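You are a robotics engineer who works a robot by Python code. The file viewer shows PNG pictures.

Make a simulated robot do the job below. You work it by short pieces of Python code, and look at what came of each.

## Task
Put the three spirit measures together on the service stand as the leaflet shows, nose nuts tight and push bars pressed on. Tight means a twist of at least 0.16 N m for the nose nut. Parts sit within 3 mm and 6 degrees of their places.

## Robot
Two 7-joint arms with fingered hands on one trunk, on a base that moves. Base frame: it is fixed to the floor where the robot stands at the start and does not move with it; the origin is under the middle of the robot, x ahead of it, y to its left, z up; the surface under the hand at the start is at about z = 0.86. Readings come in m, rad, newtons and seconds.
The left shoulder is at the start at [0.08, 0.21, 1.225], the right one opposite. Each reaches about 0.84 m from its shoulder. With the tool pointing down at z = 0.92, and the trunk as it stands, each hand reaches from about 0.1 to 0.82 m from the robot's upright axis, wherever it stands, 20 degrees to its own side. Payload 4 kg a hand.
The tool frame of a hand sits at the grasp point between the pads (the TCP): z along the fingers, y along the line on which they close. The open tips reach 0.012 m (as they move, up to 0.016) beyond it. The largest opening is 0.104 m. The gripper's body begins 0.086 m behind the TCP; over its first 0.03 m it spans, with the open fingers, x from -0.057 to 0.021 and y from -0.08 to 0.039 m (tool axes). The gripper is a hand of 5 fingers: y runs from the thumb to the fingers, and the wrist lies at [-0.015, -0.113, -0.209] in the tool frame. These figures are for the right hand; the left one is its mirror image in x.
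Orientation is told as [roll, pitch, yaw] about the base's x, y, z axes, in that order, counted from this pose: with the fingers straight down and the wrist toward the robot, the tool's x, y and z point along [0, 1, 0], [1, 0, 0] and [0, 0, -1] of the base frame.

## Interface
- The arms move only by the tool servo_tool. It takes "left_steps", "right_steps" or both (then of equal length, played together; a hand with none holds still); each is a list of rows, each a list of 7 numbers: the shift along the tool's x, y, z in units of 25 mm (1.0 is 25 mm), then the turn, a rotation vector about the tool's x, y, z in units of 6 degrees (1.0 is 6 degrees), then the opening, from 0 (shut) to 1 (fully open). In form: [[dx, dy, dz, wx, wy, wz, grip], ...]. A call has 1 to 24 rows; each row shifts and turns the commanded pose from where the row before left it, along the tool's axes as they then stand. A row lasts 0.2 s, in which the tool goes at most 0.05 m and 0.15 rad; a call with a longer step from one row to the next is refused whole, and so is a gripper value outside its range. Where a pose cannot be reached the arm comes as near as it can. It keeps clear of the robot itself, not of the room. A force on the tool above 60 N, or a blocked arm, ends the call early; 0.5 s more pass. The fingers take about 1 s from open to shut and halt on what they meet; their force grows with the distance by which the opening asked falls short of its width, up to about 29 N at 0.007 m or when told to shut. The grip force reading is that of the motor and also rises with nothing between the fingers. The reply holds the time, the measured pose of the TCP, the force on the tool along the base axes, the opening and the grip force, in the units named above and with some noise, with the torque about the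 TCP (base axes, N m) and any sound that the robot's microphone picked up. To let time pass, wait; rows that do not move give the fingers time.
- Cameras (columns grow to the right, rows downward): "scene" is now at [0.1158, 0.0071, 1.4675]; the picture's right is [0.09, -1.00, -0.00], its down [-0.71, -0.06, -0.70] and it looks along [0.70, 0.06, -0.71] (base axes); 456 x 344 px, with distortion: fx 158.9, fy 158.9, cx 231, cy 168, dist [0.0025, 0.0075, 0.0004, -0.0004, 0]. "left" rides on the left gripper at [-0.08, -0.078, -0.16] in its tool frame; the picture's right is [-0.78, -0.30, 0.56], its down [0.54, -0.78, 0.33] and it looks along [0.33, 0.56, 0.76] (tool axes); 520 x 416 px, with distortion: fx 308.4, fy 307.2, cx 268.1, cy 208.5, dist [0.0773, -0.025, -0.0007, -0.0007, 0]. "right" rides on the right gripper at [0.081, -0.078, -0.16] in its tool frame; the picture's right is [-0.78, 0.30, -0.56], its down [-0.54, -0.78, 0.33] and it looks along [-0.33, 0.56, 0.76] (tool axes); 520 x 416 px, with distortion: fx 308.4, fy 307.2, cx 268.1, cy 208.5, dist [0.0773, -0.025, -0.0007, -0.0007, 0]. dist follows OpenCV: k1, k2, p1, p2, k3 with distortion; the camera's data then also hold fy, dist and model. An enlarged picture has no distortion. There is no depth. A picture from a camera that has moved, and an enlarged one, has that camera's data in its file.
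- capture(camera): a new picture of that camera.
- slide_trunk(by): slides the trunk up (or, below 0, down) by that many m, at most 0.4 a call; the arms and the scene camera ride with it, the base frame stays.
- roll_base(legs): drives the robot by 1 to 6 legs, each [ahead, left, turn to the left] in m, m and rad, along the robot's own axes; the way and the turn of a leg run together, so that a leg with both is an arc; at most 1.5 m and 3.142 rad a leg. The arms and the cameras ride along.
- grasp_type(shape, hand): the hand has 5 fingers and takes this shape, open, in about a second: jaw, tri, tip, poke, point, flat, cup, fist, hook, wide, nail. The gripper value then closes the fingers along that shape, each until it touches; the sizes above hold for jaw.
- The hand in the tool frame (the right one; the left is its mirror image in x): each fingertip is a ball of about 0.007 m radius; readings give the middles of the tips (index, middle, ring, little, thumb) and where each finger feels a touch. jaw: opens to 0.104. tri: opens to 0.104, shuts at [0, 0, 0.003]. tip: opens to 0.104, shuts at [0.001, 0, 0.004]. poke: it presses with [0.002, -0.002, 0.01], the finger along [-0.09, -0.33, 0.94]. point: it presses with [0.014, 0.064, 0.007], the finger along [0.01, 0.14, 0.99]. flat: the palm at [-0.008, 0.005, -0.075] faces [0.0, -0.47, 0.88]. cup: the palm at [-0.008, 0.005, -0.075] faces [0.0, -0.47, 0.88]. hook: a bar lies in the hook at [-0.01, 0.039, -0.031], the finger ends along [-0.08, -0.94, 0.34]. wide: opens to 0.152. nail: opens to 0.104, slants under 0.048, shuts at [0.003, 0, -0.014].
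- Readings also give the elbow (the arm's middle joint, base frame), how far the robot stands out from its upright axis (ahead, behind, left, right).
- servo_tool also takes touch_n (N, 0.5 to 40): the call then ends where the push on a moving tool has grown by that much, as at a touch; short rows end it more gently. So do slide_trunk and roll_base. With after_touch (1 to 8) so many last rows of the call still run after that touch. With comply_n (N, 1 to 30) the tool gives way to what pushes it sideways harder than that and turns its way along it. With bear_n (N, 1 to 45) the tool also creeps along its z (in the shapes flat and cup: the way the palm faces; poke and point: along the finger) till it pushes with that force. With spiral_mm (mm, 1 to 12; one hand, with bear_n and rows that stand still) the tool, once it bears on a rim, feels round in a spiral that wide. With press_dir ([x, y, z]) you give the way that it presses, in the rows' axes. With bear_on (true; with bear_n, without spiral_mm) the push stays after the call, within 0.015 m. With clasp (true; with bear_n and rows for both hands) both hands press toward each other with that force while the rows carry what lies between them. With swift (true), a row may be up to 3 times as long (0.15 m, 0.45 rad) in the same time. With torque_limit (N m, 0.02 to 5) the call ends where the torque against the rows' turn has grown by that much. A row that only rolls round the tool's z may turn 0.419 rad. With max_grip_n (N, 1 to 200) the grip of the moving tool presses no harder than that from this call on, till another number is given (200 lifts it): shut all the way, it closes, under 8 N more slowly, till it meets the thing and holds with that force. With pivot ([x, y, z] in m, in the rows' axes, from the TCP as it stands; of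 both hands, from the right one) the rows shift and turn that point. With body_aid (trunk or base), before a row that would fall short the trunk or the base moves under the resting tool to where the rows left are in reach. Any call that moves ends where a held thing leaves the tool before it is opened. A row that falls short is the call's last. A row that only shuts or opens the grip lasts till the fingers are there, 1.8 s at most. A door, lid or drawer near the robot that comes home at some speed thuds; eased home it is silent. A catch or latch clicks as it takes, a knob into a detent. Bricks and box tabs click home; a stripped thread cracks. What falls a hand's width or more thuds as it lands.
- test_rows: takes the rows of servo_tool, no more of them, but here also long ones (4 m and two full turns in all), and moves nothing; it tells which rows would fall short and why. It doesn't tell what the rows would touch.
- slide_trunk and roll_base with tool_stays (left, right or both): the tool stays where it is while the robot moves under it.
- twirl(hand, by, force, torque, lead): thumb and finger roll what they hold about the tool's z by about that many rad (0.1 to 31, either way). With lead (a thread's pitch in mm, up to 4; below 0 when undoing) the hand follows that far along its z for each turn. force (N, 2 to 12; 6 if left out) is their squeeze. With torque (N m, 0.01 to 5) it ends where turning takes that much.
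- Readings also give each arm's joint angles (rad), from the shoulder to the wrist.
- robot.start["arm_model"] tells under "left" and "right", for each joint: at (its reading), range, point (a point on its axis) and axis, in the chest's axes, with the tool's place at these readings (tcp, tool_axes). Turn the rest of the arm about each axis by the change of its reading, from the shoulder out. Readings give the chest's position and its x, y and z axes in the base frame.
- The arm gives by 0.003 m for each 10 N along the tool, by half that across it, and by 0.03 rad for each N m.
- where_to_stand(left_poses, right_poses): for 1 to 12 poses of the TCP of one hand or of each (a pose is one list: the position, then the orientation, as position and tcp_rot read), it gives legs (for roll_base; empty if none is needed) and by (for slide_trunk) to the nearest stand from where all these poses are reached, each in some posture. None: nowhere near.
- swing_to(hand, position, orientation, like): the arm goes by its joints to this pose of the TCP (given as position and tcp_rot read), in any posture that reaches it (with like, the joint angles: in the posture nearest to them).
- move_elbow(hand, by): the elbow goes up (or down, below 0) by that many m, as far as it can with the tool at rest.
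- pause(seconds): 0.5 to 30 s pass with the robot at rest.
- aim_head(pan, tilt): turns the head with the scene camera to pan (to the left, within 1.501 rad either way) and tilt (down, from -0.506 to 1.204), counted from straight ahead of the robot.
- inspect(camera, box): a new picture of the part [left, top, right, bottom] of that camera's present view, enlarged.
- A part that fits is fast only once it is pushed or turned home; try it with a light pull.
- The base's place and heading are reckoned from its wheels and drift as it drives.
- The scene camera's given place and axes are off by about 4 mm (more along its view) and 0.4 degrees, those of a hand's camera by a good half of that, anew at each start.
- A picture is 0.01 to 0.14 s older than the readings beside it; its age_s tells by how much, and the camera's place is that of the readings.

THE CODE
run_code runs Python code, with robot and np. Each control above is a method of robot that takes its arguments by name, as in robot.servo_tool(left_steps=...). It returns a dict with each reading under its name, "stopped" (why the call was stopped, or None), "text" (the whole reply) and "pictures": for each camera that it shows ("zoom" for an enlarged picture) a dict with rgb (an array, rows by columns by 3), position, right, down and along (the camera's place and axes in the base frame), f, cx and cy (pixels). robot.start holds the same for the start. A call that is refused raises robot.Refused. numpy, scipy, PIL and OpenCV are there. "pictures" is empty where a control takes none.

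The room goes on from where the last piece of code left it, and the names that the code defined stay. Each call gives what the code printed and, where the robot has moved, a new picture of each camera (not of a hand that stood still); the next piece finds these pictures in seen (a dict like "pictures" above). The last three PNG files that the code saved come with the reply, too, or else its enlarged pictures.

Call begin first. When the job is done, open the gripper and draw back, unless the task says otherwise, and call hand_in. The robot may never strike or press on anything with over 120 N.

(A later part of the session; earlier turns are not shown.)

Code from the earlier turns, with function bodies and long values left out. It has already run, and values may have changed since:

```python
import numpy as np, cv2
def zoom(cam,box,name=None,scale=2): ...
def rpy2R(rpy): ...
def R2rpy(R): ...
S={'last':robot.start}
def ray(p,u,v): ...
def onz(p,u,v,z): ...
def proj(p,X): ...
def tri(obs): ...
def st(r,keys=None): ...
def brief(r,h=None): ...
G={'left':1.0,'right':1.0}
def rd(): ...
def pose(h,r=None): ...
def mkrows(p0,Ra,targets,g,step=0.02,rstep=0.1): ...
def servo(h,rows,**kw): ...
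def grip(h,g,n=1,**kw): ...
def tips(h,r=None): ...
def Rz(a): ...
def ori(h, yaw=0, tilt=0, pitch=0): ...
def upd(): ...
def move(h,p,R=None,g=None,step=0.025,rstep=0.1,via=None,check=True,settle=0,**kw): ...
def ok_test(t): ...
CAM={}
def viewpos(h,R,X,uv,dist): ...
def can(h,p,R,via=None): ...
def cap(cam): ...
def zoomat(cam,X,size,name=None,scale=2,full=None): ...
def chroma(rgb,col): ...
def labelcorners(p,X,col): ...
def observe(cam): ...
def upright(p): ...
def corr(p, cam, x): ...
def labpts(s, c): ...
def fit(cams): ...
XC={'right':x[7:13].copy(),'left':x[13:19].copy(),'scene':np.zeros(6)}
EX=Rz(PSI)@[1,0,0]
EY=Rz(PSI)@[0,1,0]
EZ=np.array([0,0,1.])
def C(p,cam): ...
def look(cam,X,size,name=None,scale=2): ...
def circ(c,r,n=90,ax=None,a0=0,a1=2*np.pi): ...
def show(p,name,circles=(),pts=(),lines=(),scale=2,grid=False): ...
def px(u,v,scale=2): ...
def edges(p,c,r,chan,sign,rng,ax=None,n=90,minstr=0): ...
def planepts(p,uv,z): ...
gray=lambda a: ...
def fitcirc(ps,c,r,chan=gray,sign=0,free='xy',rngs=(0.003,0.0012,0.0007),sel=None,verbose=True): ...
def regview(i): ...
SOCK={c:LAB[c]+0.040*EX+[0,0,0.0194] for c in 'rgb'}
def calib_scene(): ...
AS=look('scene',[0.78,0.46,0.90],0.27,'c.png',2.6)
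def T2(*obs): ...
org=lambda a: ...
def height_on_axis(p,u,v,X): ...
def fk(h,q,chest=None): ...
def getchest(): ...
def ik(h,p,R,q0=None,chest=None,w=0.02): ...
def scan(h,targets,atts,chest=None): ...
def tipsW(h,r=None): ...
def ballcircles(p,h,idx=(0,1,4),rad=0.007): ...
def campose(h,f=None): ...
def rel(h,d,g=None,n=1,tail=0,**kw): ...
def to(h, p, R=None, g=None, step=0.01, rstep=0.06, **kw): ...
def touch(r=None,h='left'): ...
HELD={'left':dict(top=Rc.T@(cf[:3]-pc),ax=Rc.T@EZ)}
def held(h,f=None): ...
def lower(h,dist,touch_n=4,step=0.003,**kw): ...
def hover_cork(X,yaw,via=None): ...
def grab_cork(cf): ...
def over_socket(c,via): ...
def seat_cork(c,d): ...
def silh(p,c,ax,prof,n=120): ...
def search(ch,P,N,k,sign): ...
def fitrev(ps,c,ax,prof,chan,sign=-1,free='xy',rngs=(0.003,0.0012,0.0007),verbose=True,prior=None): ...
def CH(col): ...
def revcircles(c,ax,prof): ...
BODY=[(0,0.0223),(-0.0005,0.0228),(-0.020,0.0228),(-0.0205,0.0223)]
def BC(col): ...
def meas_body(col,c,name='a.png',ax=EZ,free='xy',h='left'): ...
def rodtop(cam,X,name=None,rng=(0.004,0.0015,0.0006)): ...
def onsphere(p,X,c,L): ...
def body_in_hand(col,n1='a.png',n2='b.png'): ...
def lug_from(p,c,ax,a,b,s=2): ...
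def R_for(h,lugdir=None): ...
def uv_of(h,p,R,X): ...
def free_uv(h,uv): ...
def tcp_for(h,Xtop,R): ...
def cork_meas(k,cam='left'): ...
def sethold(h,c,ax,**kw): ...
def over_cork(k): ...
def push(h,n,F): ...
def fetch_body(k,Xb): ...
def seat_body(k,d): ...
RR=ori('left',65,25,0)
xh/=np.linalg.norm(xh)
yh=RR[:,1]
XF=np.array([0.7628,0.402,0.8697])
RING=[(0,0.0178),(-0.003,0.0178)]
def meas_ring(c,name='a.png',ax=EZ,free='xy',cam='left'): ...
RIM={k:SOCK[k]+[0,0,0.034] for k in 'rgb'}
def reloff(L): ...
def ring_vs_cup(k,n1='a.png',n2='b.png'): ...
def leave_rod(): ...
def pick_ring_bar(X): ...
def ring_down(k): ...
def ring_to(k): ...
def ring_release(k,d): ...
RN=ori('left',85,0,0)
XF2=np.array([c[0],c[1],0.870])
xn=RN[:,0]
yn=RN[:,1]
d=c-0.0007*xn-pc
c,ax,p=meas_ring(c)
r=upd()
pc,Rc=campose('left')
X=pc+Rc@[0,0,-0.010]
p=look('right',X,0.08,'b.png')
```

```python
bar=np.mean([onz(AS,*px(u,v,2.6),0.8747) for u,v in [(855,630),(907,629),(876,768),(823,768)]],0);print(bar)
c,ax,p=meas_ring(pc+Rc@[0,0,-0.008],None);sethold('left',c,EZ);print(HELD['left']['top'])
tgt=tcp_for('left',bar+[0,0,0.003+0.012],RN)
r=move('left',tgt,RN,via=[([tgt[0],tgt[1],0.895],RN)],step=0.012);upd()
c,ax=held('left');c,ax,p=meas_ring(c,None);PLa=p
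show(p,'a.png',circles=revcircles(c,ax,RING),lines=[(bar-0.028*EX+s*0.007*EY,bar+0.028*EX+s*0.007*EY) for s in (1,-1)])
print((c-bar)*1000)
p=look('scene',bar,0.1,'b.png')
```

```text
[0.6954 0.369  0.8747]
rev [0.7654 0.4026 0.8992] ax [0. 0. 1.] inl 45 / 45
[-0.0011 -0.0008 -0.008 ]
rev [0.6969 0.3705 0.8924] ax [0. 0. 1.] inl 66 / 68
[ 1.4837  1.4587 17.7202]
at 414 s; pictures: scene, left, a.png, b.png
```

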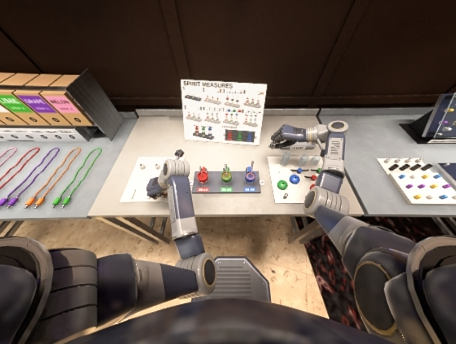

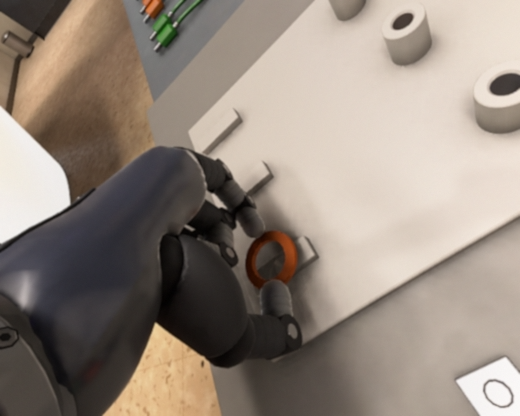

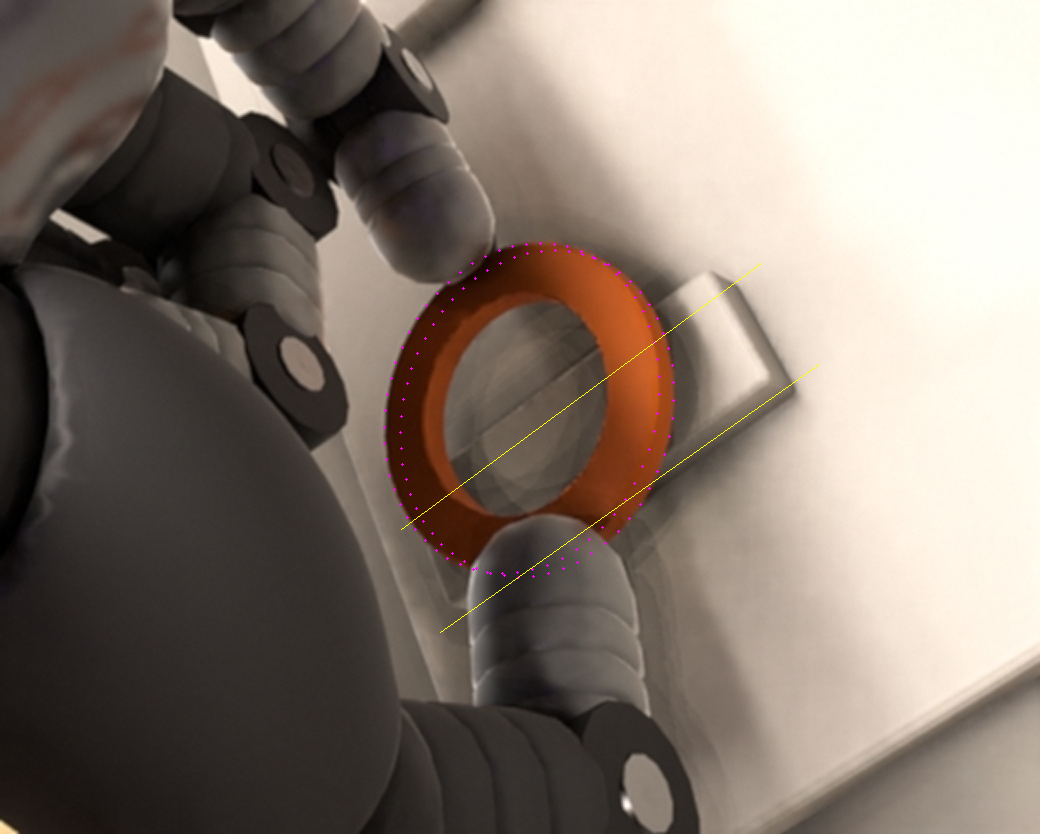

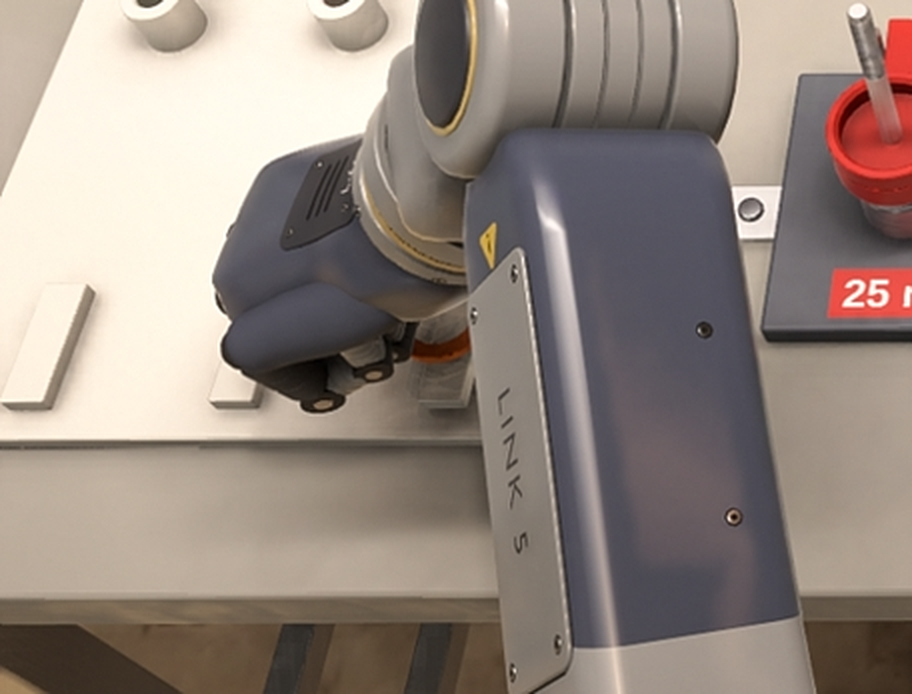

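```python
rel('left',0.0012*EY,tail=1)
r=lower('left',0.010,2,step=0.002)
if not r['stopped']: r=lower('left',0.009,1.5,step=0.0007)
brief(r,'left');c,ax=held('left');print(c)
r=grip('left',0.44);r=rel('left',[0,0,0.035],n=4);upd()
XB=np.array([c[0],c[1],0.8777])
c,ax,p=meas_ring(XB)
```

```text
lowered 9.6 of 10.0 mm stop: None F [0.8, 0.2, -0.6] z 0.8742 []
lowered 3.8 of 9.0 mm stop: stopped in row 6 (left hand): the force on the tool changed by as much as was asked; the commanded pose now lies on the row's line, as far along as the tool got F [-0.2, -1.2, 1.3] z 0.8704 []
STOPPED: stopped in row 6 (left hand): the force on the tool changed by as much as was asked; the commanded pose now lies on the row's line, as far along as the tool got
left p=[0.6936 0.3702 0.8704] rpy=[0.007 0.001 1.401] F=[-0.2, -1.2, 1.3] T=[-0.02, -0.01, 0.01] w=0.0287 gf=4.5
  left_touch: [[-0.0009, 0.0169, -0.008], None, None, None, [-0.0043, -0.0178, -0.0079]]
  left joints allow a turn about the tool's z of: [2.967, -2.269]
  stopped in row 6 (left hand): the force on the tool changed by as much as was asked; the commanded pose now lies on the row's line, as far along as the tool got
[0.6973 0.3714 0.8789]
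rev [0.6978 0.3719 0.8777] ax [0. 0. 1.] inl 84 / 120
at 421 s; pictures: scene, left, a.png
```

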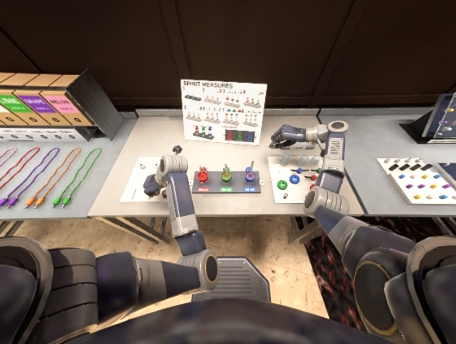

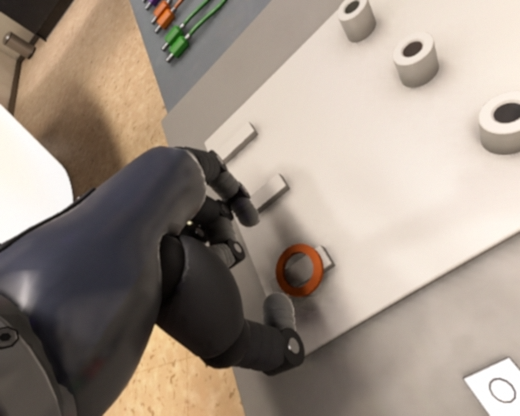

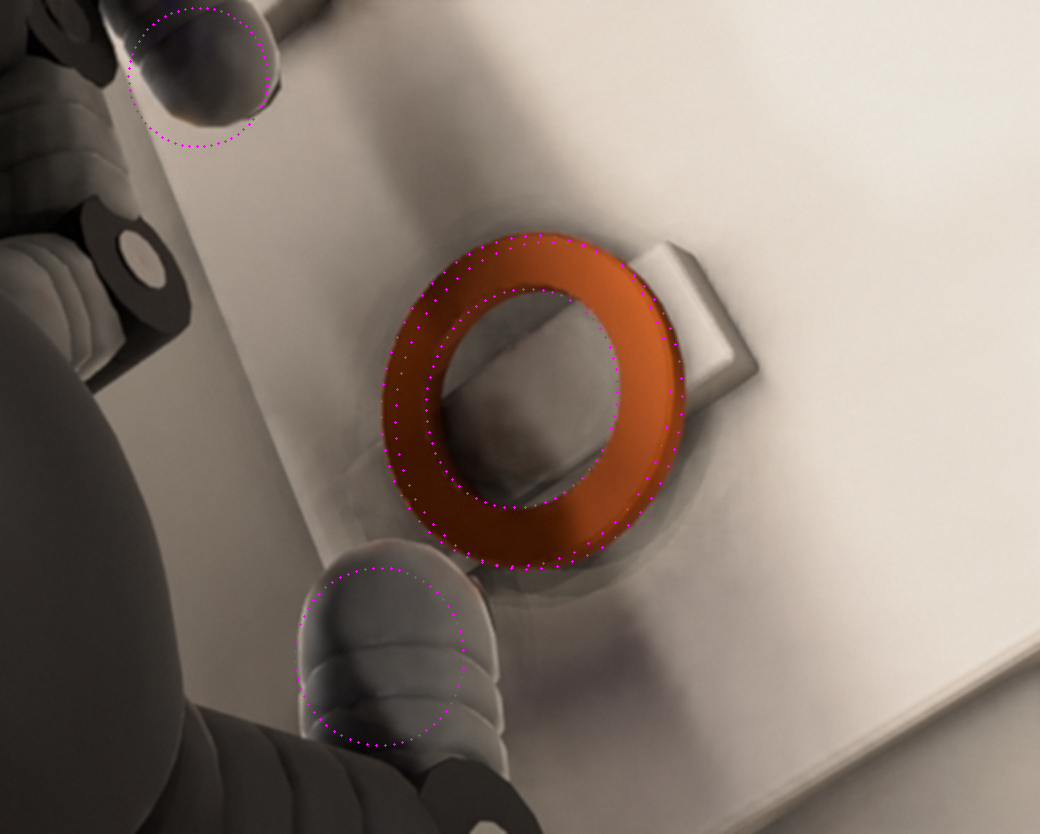

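```python
XB=c.copy()
r=rel('left',[0,0,0.05],n=3)
r=move('left',[0.68,0.35,0.96],RR)
r=st(robot.grasp_type(shape='tip',hand='left'));G['left']=1.0
r=grip('left',0.45)
pick_ring_bar(XB)
```

```text
rev [0.6983 0.3711 0.8777] ax [0. 0. 1.] inl 85 / 92
rev [0.6983 0.3723 0.8777] ax [0. 0. 1.] inl 115 / 120
lowered 9.0 of 11.0 mm stop: stopped in row 12 (left hand): the force on the tool changed by as much as was asked; the commanded pose now lies on the row's line, as far along as the tool got F [1.0, 0.8, 0.7] z 0.8796 []
[None, None, None, None, [0.0048, -0.0335, 0.0114]]
rev [0.698  0.3722 0.8777] ax [0. 0. 1.] inl 106 / 120
off -0.0005424646247654907 -0.0007964347130060397 -0.002824543465197449
left p=[0.6955 0.3712 0.8798] rpy=[-0.437  0.003  1.049] F=[-0.1, -0.2, -0.1] T=[-0.02, -0.01, 0.01] w=0.0314 gf=4.8
  left_mean force: [0.04, -0.07, -0.14]
  left_touch: [[-0.0009, 0.0169, 0.0041], None, None, None, [0.0006, -0.0188, 0.0022]]
  right_mean force: [0.25, 0.52, -0.37]
rev [0.6975 0.3712 0.8777] ax [0. 0. 1.] inl 92 / 105
rev [0.6977 0.3712 0.916 ] ax [ 0.001 -0.     1.   ] inl 96 / 106
[0.001  0.0002 0.0042]
at 437 s; pictures: scene, left, a.png, b.png
```

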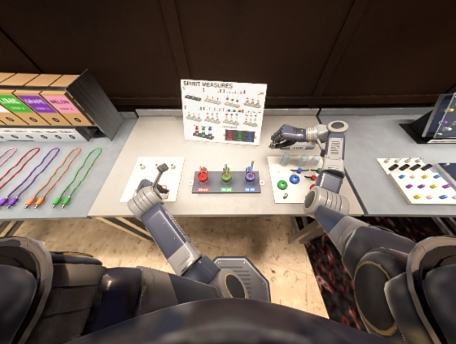

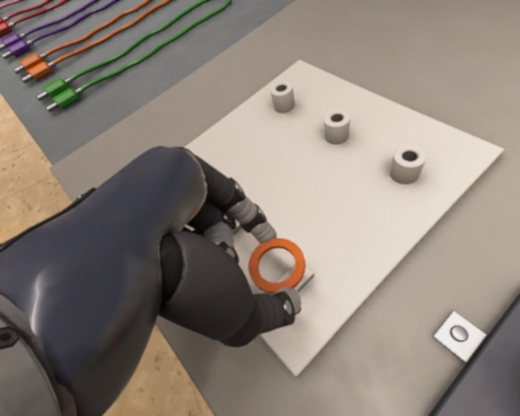

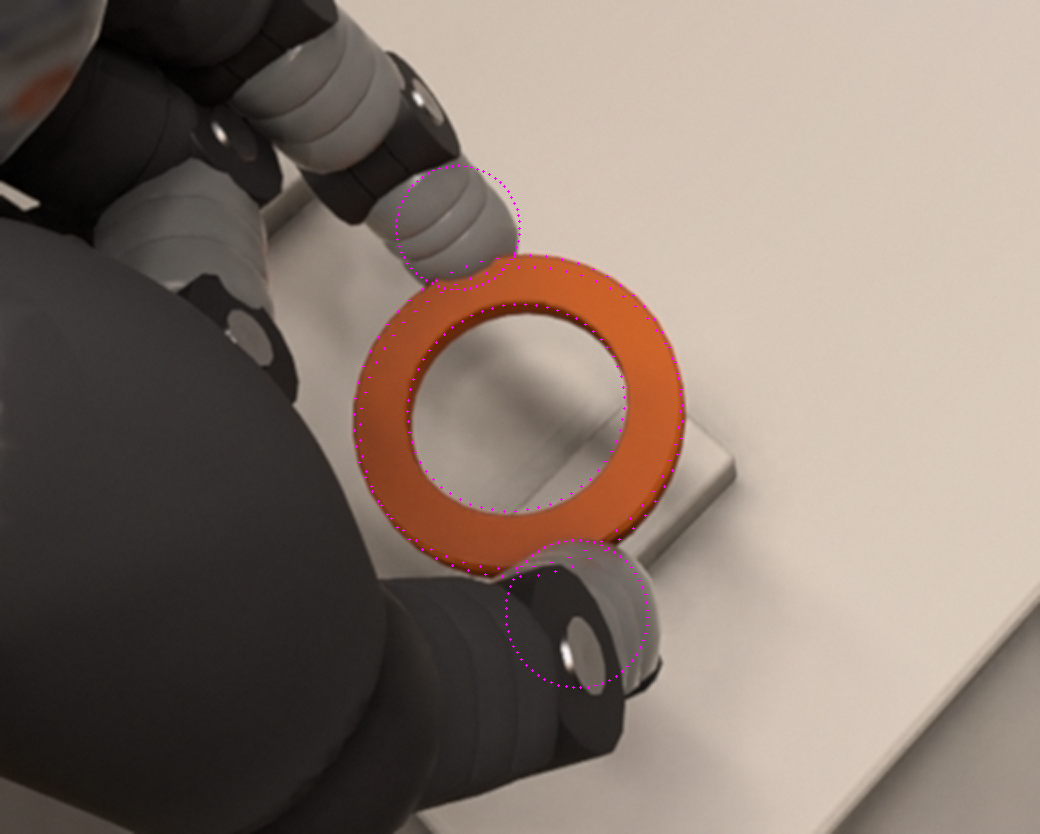

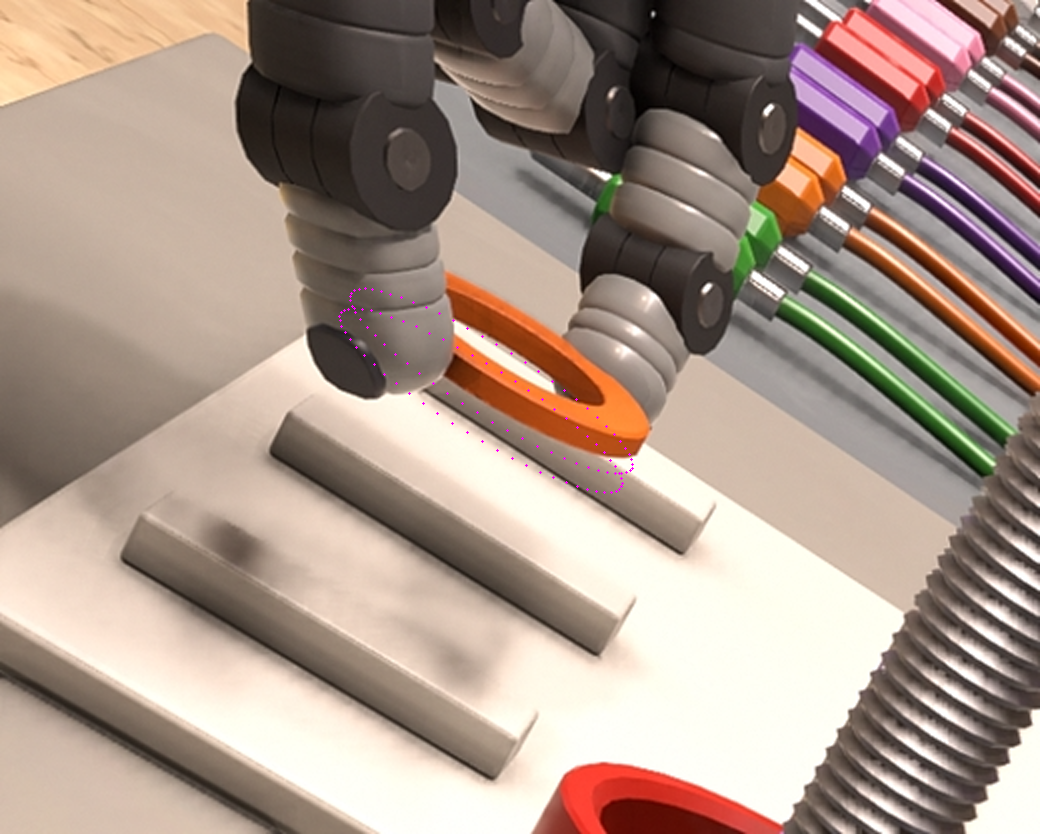

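```python
d=ring_to('r')
```

```text
rev [0.7445 0.2055 1.01  ] ax [ 0.001 -0.003  1.   ] inl 77 / 103
lowered 68.0 of 68.9 mm stop: None F [-0.1, 0.2, 0.1] z 0.9456 []
rev [0.7431 0.2072 0.9366] ax [ 0.002 -0.001  1.   ] inl 63 / 97
rev [0.7428 0.2058 0.925 ] ax [0. 0. 1.] inl 42 / 57
rev [0.7426 0.207  0.9395] ax [ 0.002 -0.001  1.   ] inl 46 / 53
rev [0.7419 0.2057 0.928 ] ax [0. 0. 1.] inl 61 / 64
ring - cup [ 0.4878  1.3894 11.5078] [0.2, 0.2] left only [ 0.2748  1.3573 11.5738]
at 447 s; pictures: scene, left, c.png, a.png, b.png
```

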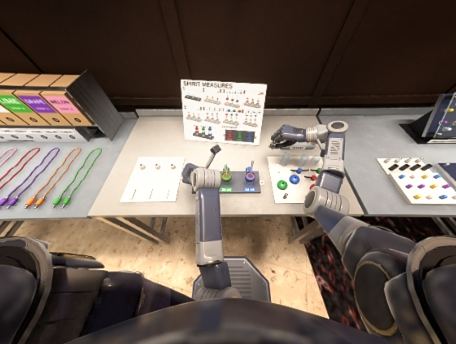

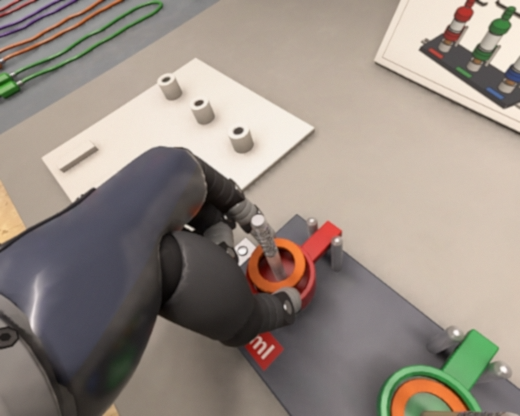

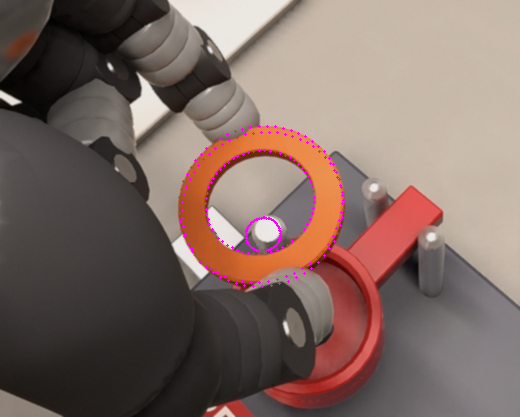

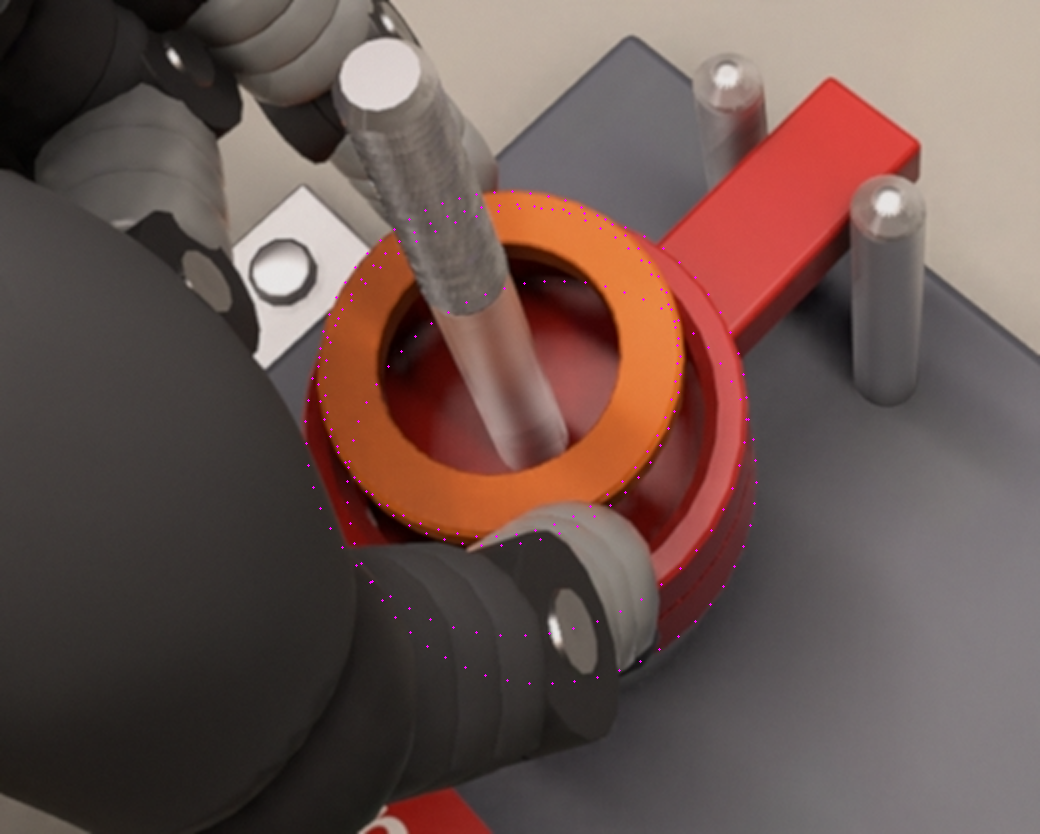

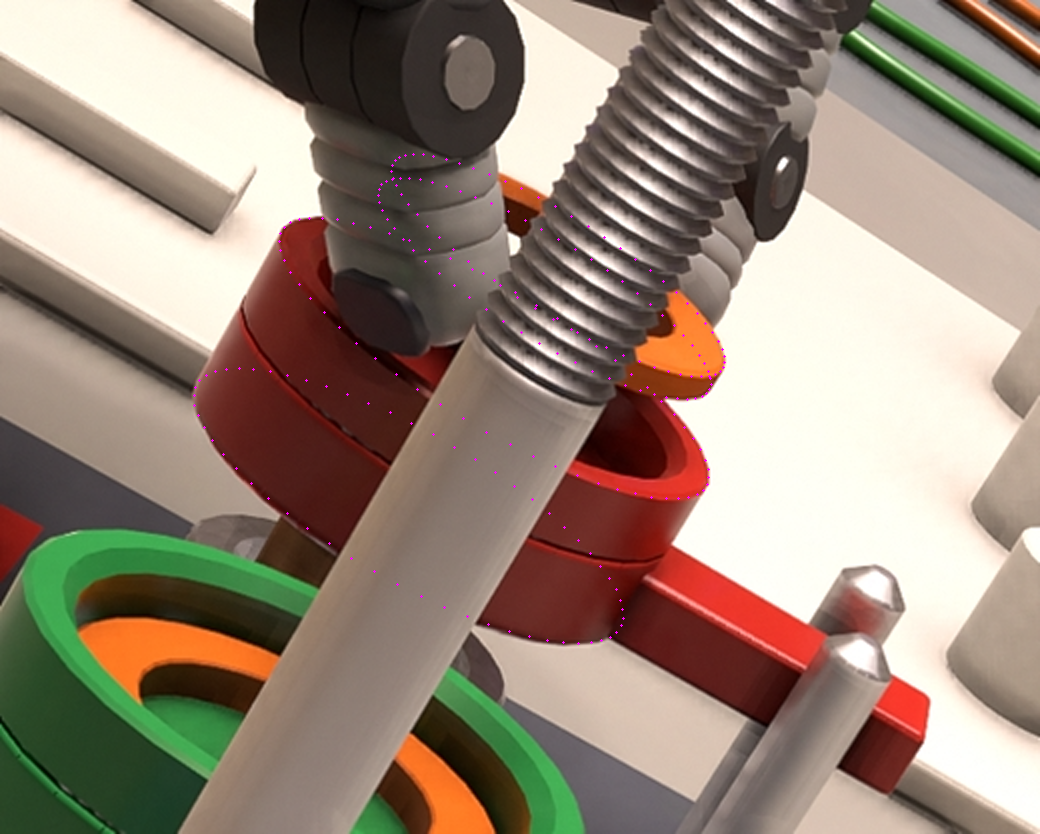

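```python
ring_release('r',d)
```

```text
rev [0.7433 0.2058 0.9347] ax [-0.001 -0.002  1.   ] inl 62 / 101
rev [0.7442 0.2058 0.925 ] ax [0. 0. 1.] inl 50 / 73
rev [0.7416 0.2054 0.9367] ax [-0.001 -0.002  1.   ] inl 33 / 41
rev [0.7419 0.2057 0.928 ] ax [0. 0. 1.] inl 53 / 55
ring - cup [-0.4397  0.5101  8.4415] [0.19, 0.19] left only [-0.8719  0.0258  9.6535]
rev [0.7433 0.2059 0.9347] ax [-0.001 -0.002  1.   ] inl 54 / 100
rev [0.7442 0.2058 0.925 ] ax [0. 0. 1.] inl 49 / 73
rev [0.7416 0.2054 0.9367] ax [-0.001 -0.002  1.   ] inl 35 / 42
rev [0.7419 0.2057 0.928 ] ax [0. 0. 1.] inl 53 / 53
ring - cup [-0.436   0.5144  8.44  ] [0.18, 0.18] left only [-0.8642  0.0277  9.6573]
rev [0.7437 0.2054 0.9345] ax [-0.002 -0.003  1.   ] inl 62 / 102
rev [0.7437 0.206  0.925 ] ax [0. 0. 1.] inl 45 / 61
rev [0.7427 0.2049 0.9365] ax [-0.002 -0.003  1.   ] inl 35 / 44
rev [0.7424 0.2057 0.928 ] ax [0. 0. 1.] inl 65 / 68
ring - cup [ 0.2835 -0.083   8.2663] [0.07, 0.07] left only [-0.019  -0.5443  9.4279]
at 451 s; pictures: scene, left, a.png, b.png
```

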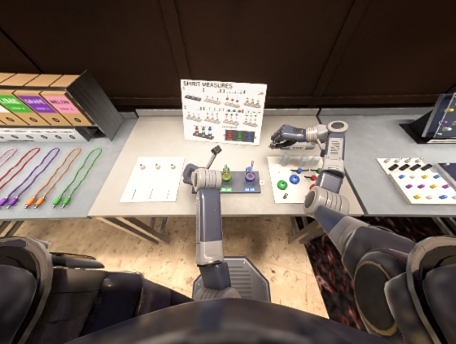

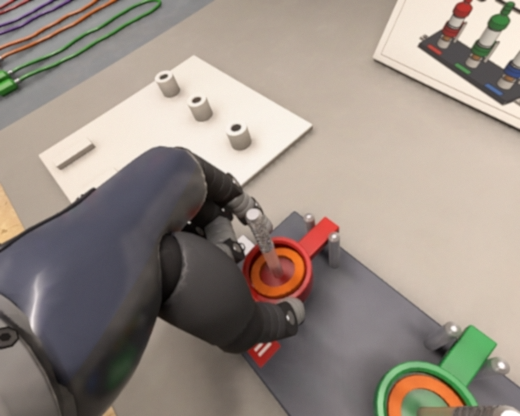

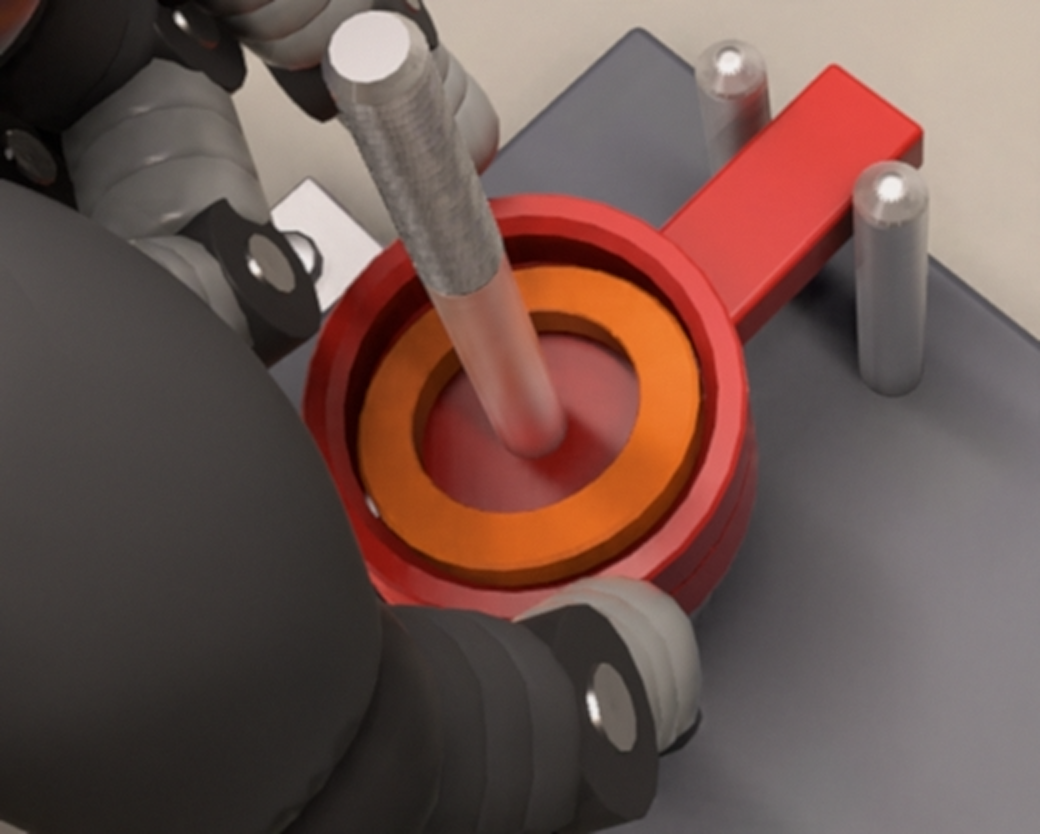

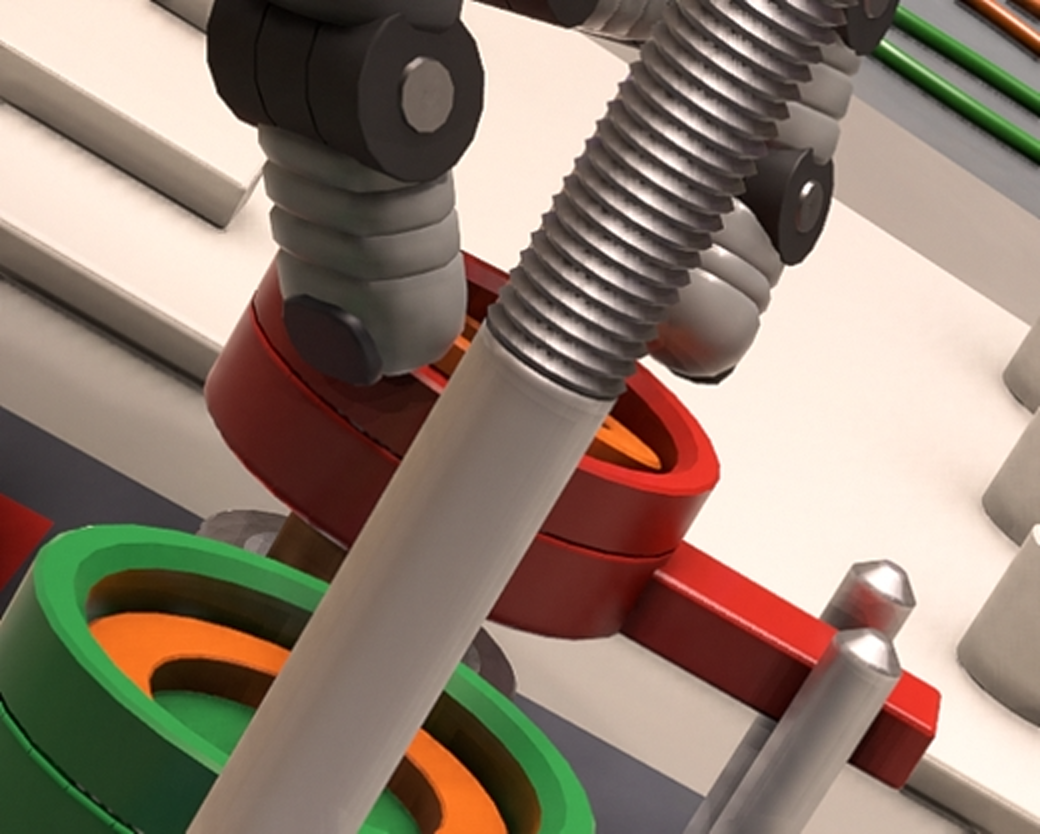

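```python
rel('left',[0,0,0.006],n=1,tail=1)
r=grip('left',0.135);print(r['left_grip_width'],tips('left')[[0,4]])
p=look('left',RIM['r'],0.085);b,_=fitrev([p],RIM['r'],EZ,BODY,BC('r'));pc,Rc=campose('left');print((b-pc)@xh,(b-pc)@yh,(b-pc)[2])
show(p,'c.png',scale=1.5)
r=lower('left',0.014,1.5,step=0.0007);brief(r,'left')
rel('left',[0,0,0.010],n=2,tail=1)
r=grip('left',0.42)
p=look('left',RIM['r'],0.085);show(p,'a.png')
p=look('right',RIM['r'],0.07);show(p,'b.png')
```

```text
0.0118 [[-0.0015  0.0125  0.0041]
 [-0.0002 -0.0147  0.0037]]
rev [0.7435 0.2042 0.925 ] ax [0. 0. 1.] inl 55 / 73
0.0001663586125955295 0.0011496833471310085 -0.019528042909649823
lowered 9.6 of 14.0 mm stop: stopped in row 16 (left hand): the force on the tool changed by as much as was asked; the commanded pose now lies on the row's line, as far along as the tool got F [0.5, -0.1, 0.7] z 0.9341 []
STOPPED: stopped in row 16 (left hand): the force on the tool changed by as much as was asked; the commanded pose now lies on the row's line, as far along as the tool got
left p=[0.7399 0.2047 0.9341] rpy=[-0.438 -0.001  1.052] F=[0.5, -0.1, 0.7] T=[0.0, 0.02, 0.05] w=0.015 gf=0.1
  left_touch: [[0.0048, 0.0167, 0.0099], None, None, None, [0.0058, -0.0201, 0.0061]]
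  left joints allow a turn about the tool's z of: [0.349, -3.142]
  stopped in row 16 (left hand): the force on the tool changed by as much as was asked; the commanded pose now lies on the row's line, as far along as the tool got
at 458 s; pictures: scene, left, c.png, a.png, b.png
```

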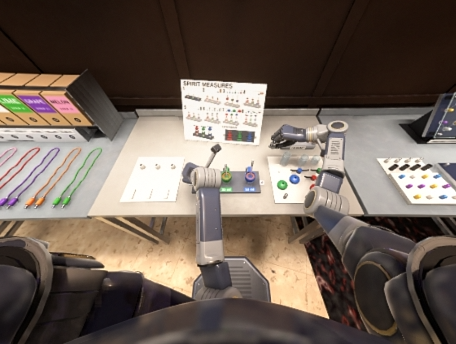

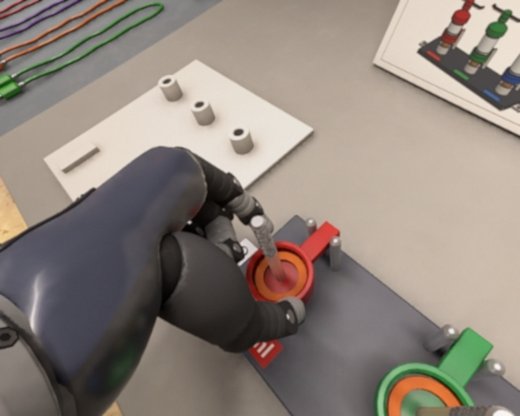

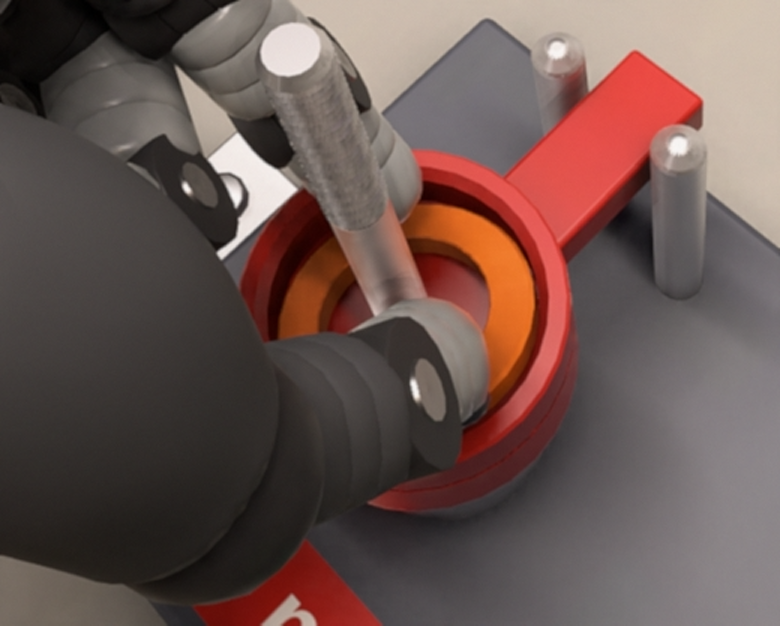

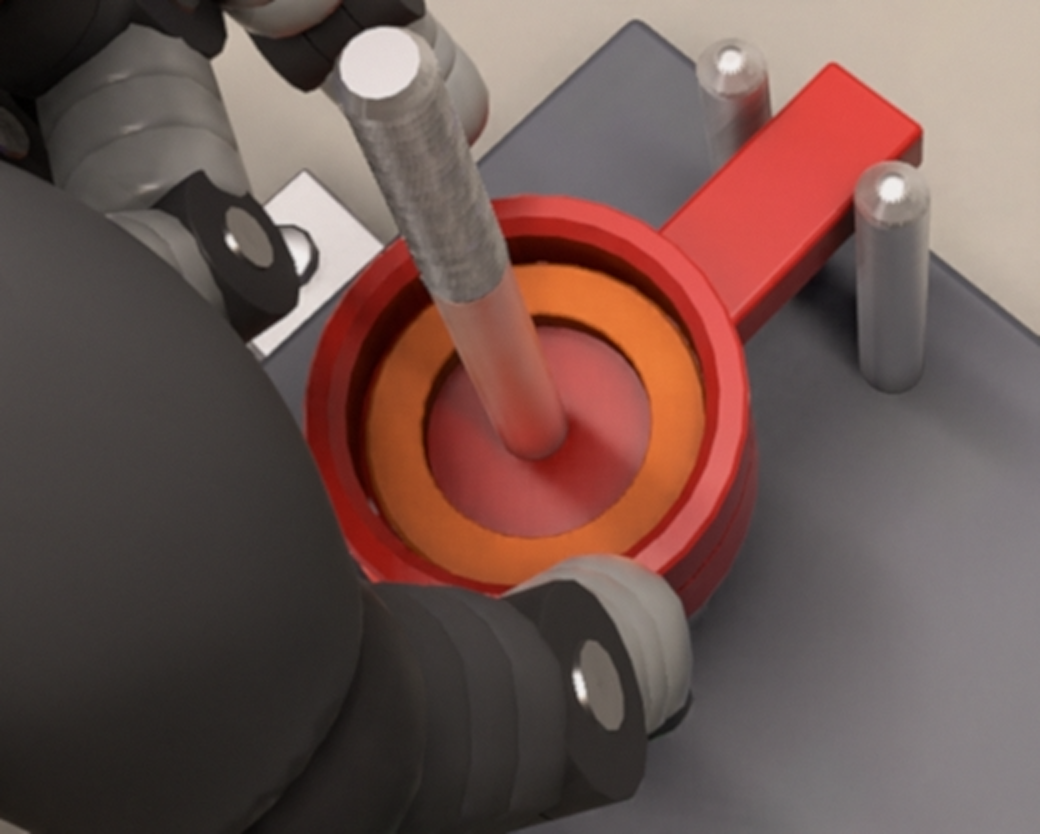

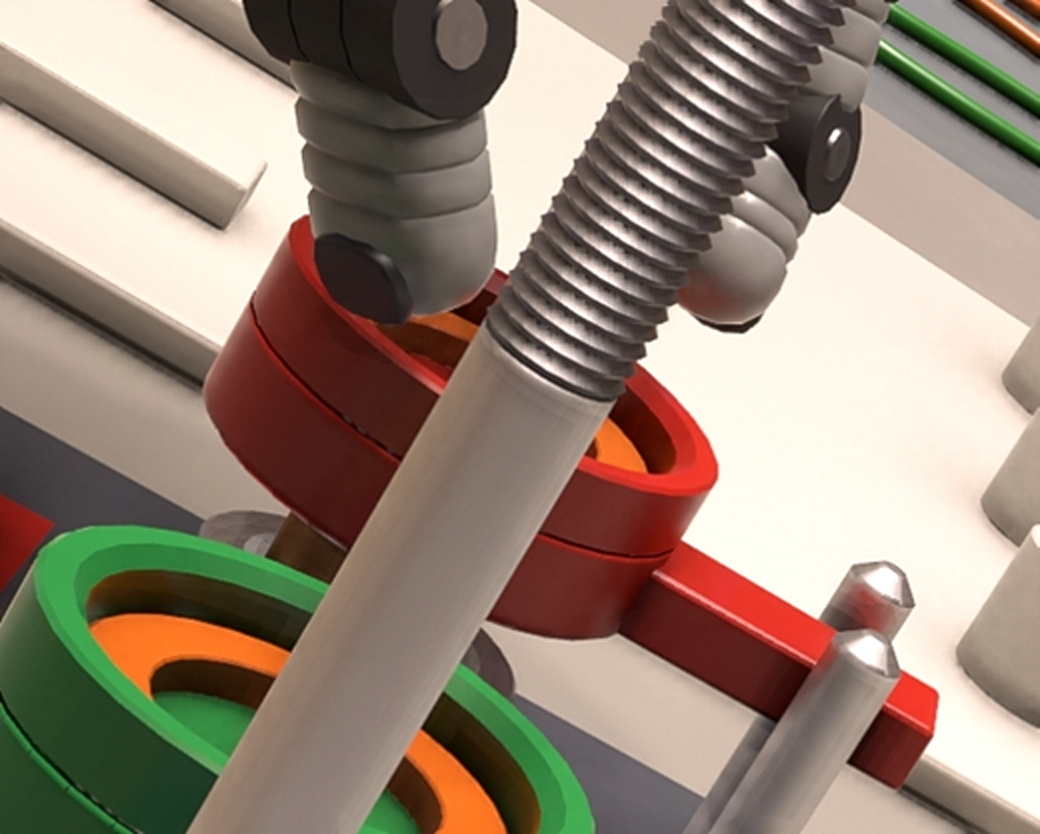

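```python
rel('left',[0,0,0.01],n=1);rel('left',-0.07*EX,n=4)
RVL=ori('left',-78,0,35);PVL=SOCK['g']+0.335*EY-0.045*EX+[0,0,0.19]-RVL@CAM['left']['t'];print(PVL)
via=[([0.68,0.34,1.03],ori('left',20,10,10)),([0.74,0.36,1.04],ori('left',-50,0,25))]
print(can('left',PVL,RVL,via))
r=move('left',PVL,RVL,g=0.05,via=via);brief(r,'left')
p0,Ra=pose('right')
Rs=ori('right',0,0,0)
r=move('right',[0.70,-0.33,1.10],Rs,g=0.3,via=[(p0+[0,-0.03,0.09],Ra)]);upd();brief(S['last'],'right')
XC['scene']=calib_scene()
RF1=C(cap('right'),'right');show(RF1,'a.png',scale=2.3)
RS1=look('scene',[0.72,-0.27,0.88],0.27,'b.png',2.6)
```

```text
[0.8149 0.2935 0.9935]
(True, 'every row is in reach')
left p=[0.814  0.2923 0.9929] rpy=[-0.002 -0.612 -1.444] F=[0.5, -0.3, 1.0] T=[-0.02, 0.0, 0.0] w=0.0041 gf=0.0
  left joints allow a turn about the tool's z of: [1.396, -4.887]
right p=[ 0.701  -0.3302  1.1001] rpy=[ 0.001 -0.002 -0.086] F=[0.8, 0.1, -0.1] T=[0.02, 0.01, -0.02] w=0.0287 gf=0.1
  left_mean force: [0.11, -0.13, -0.06]
  right_mean force: [-0.14, -0.21, 0.4]
scene 3 [-0.5642  0.9723  4.6846 -4.2684 -0.3599  2.9473] 0.08133615581065529
at 473 s; pictures: scene, right, left, a.png, b.png
```

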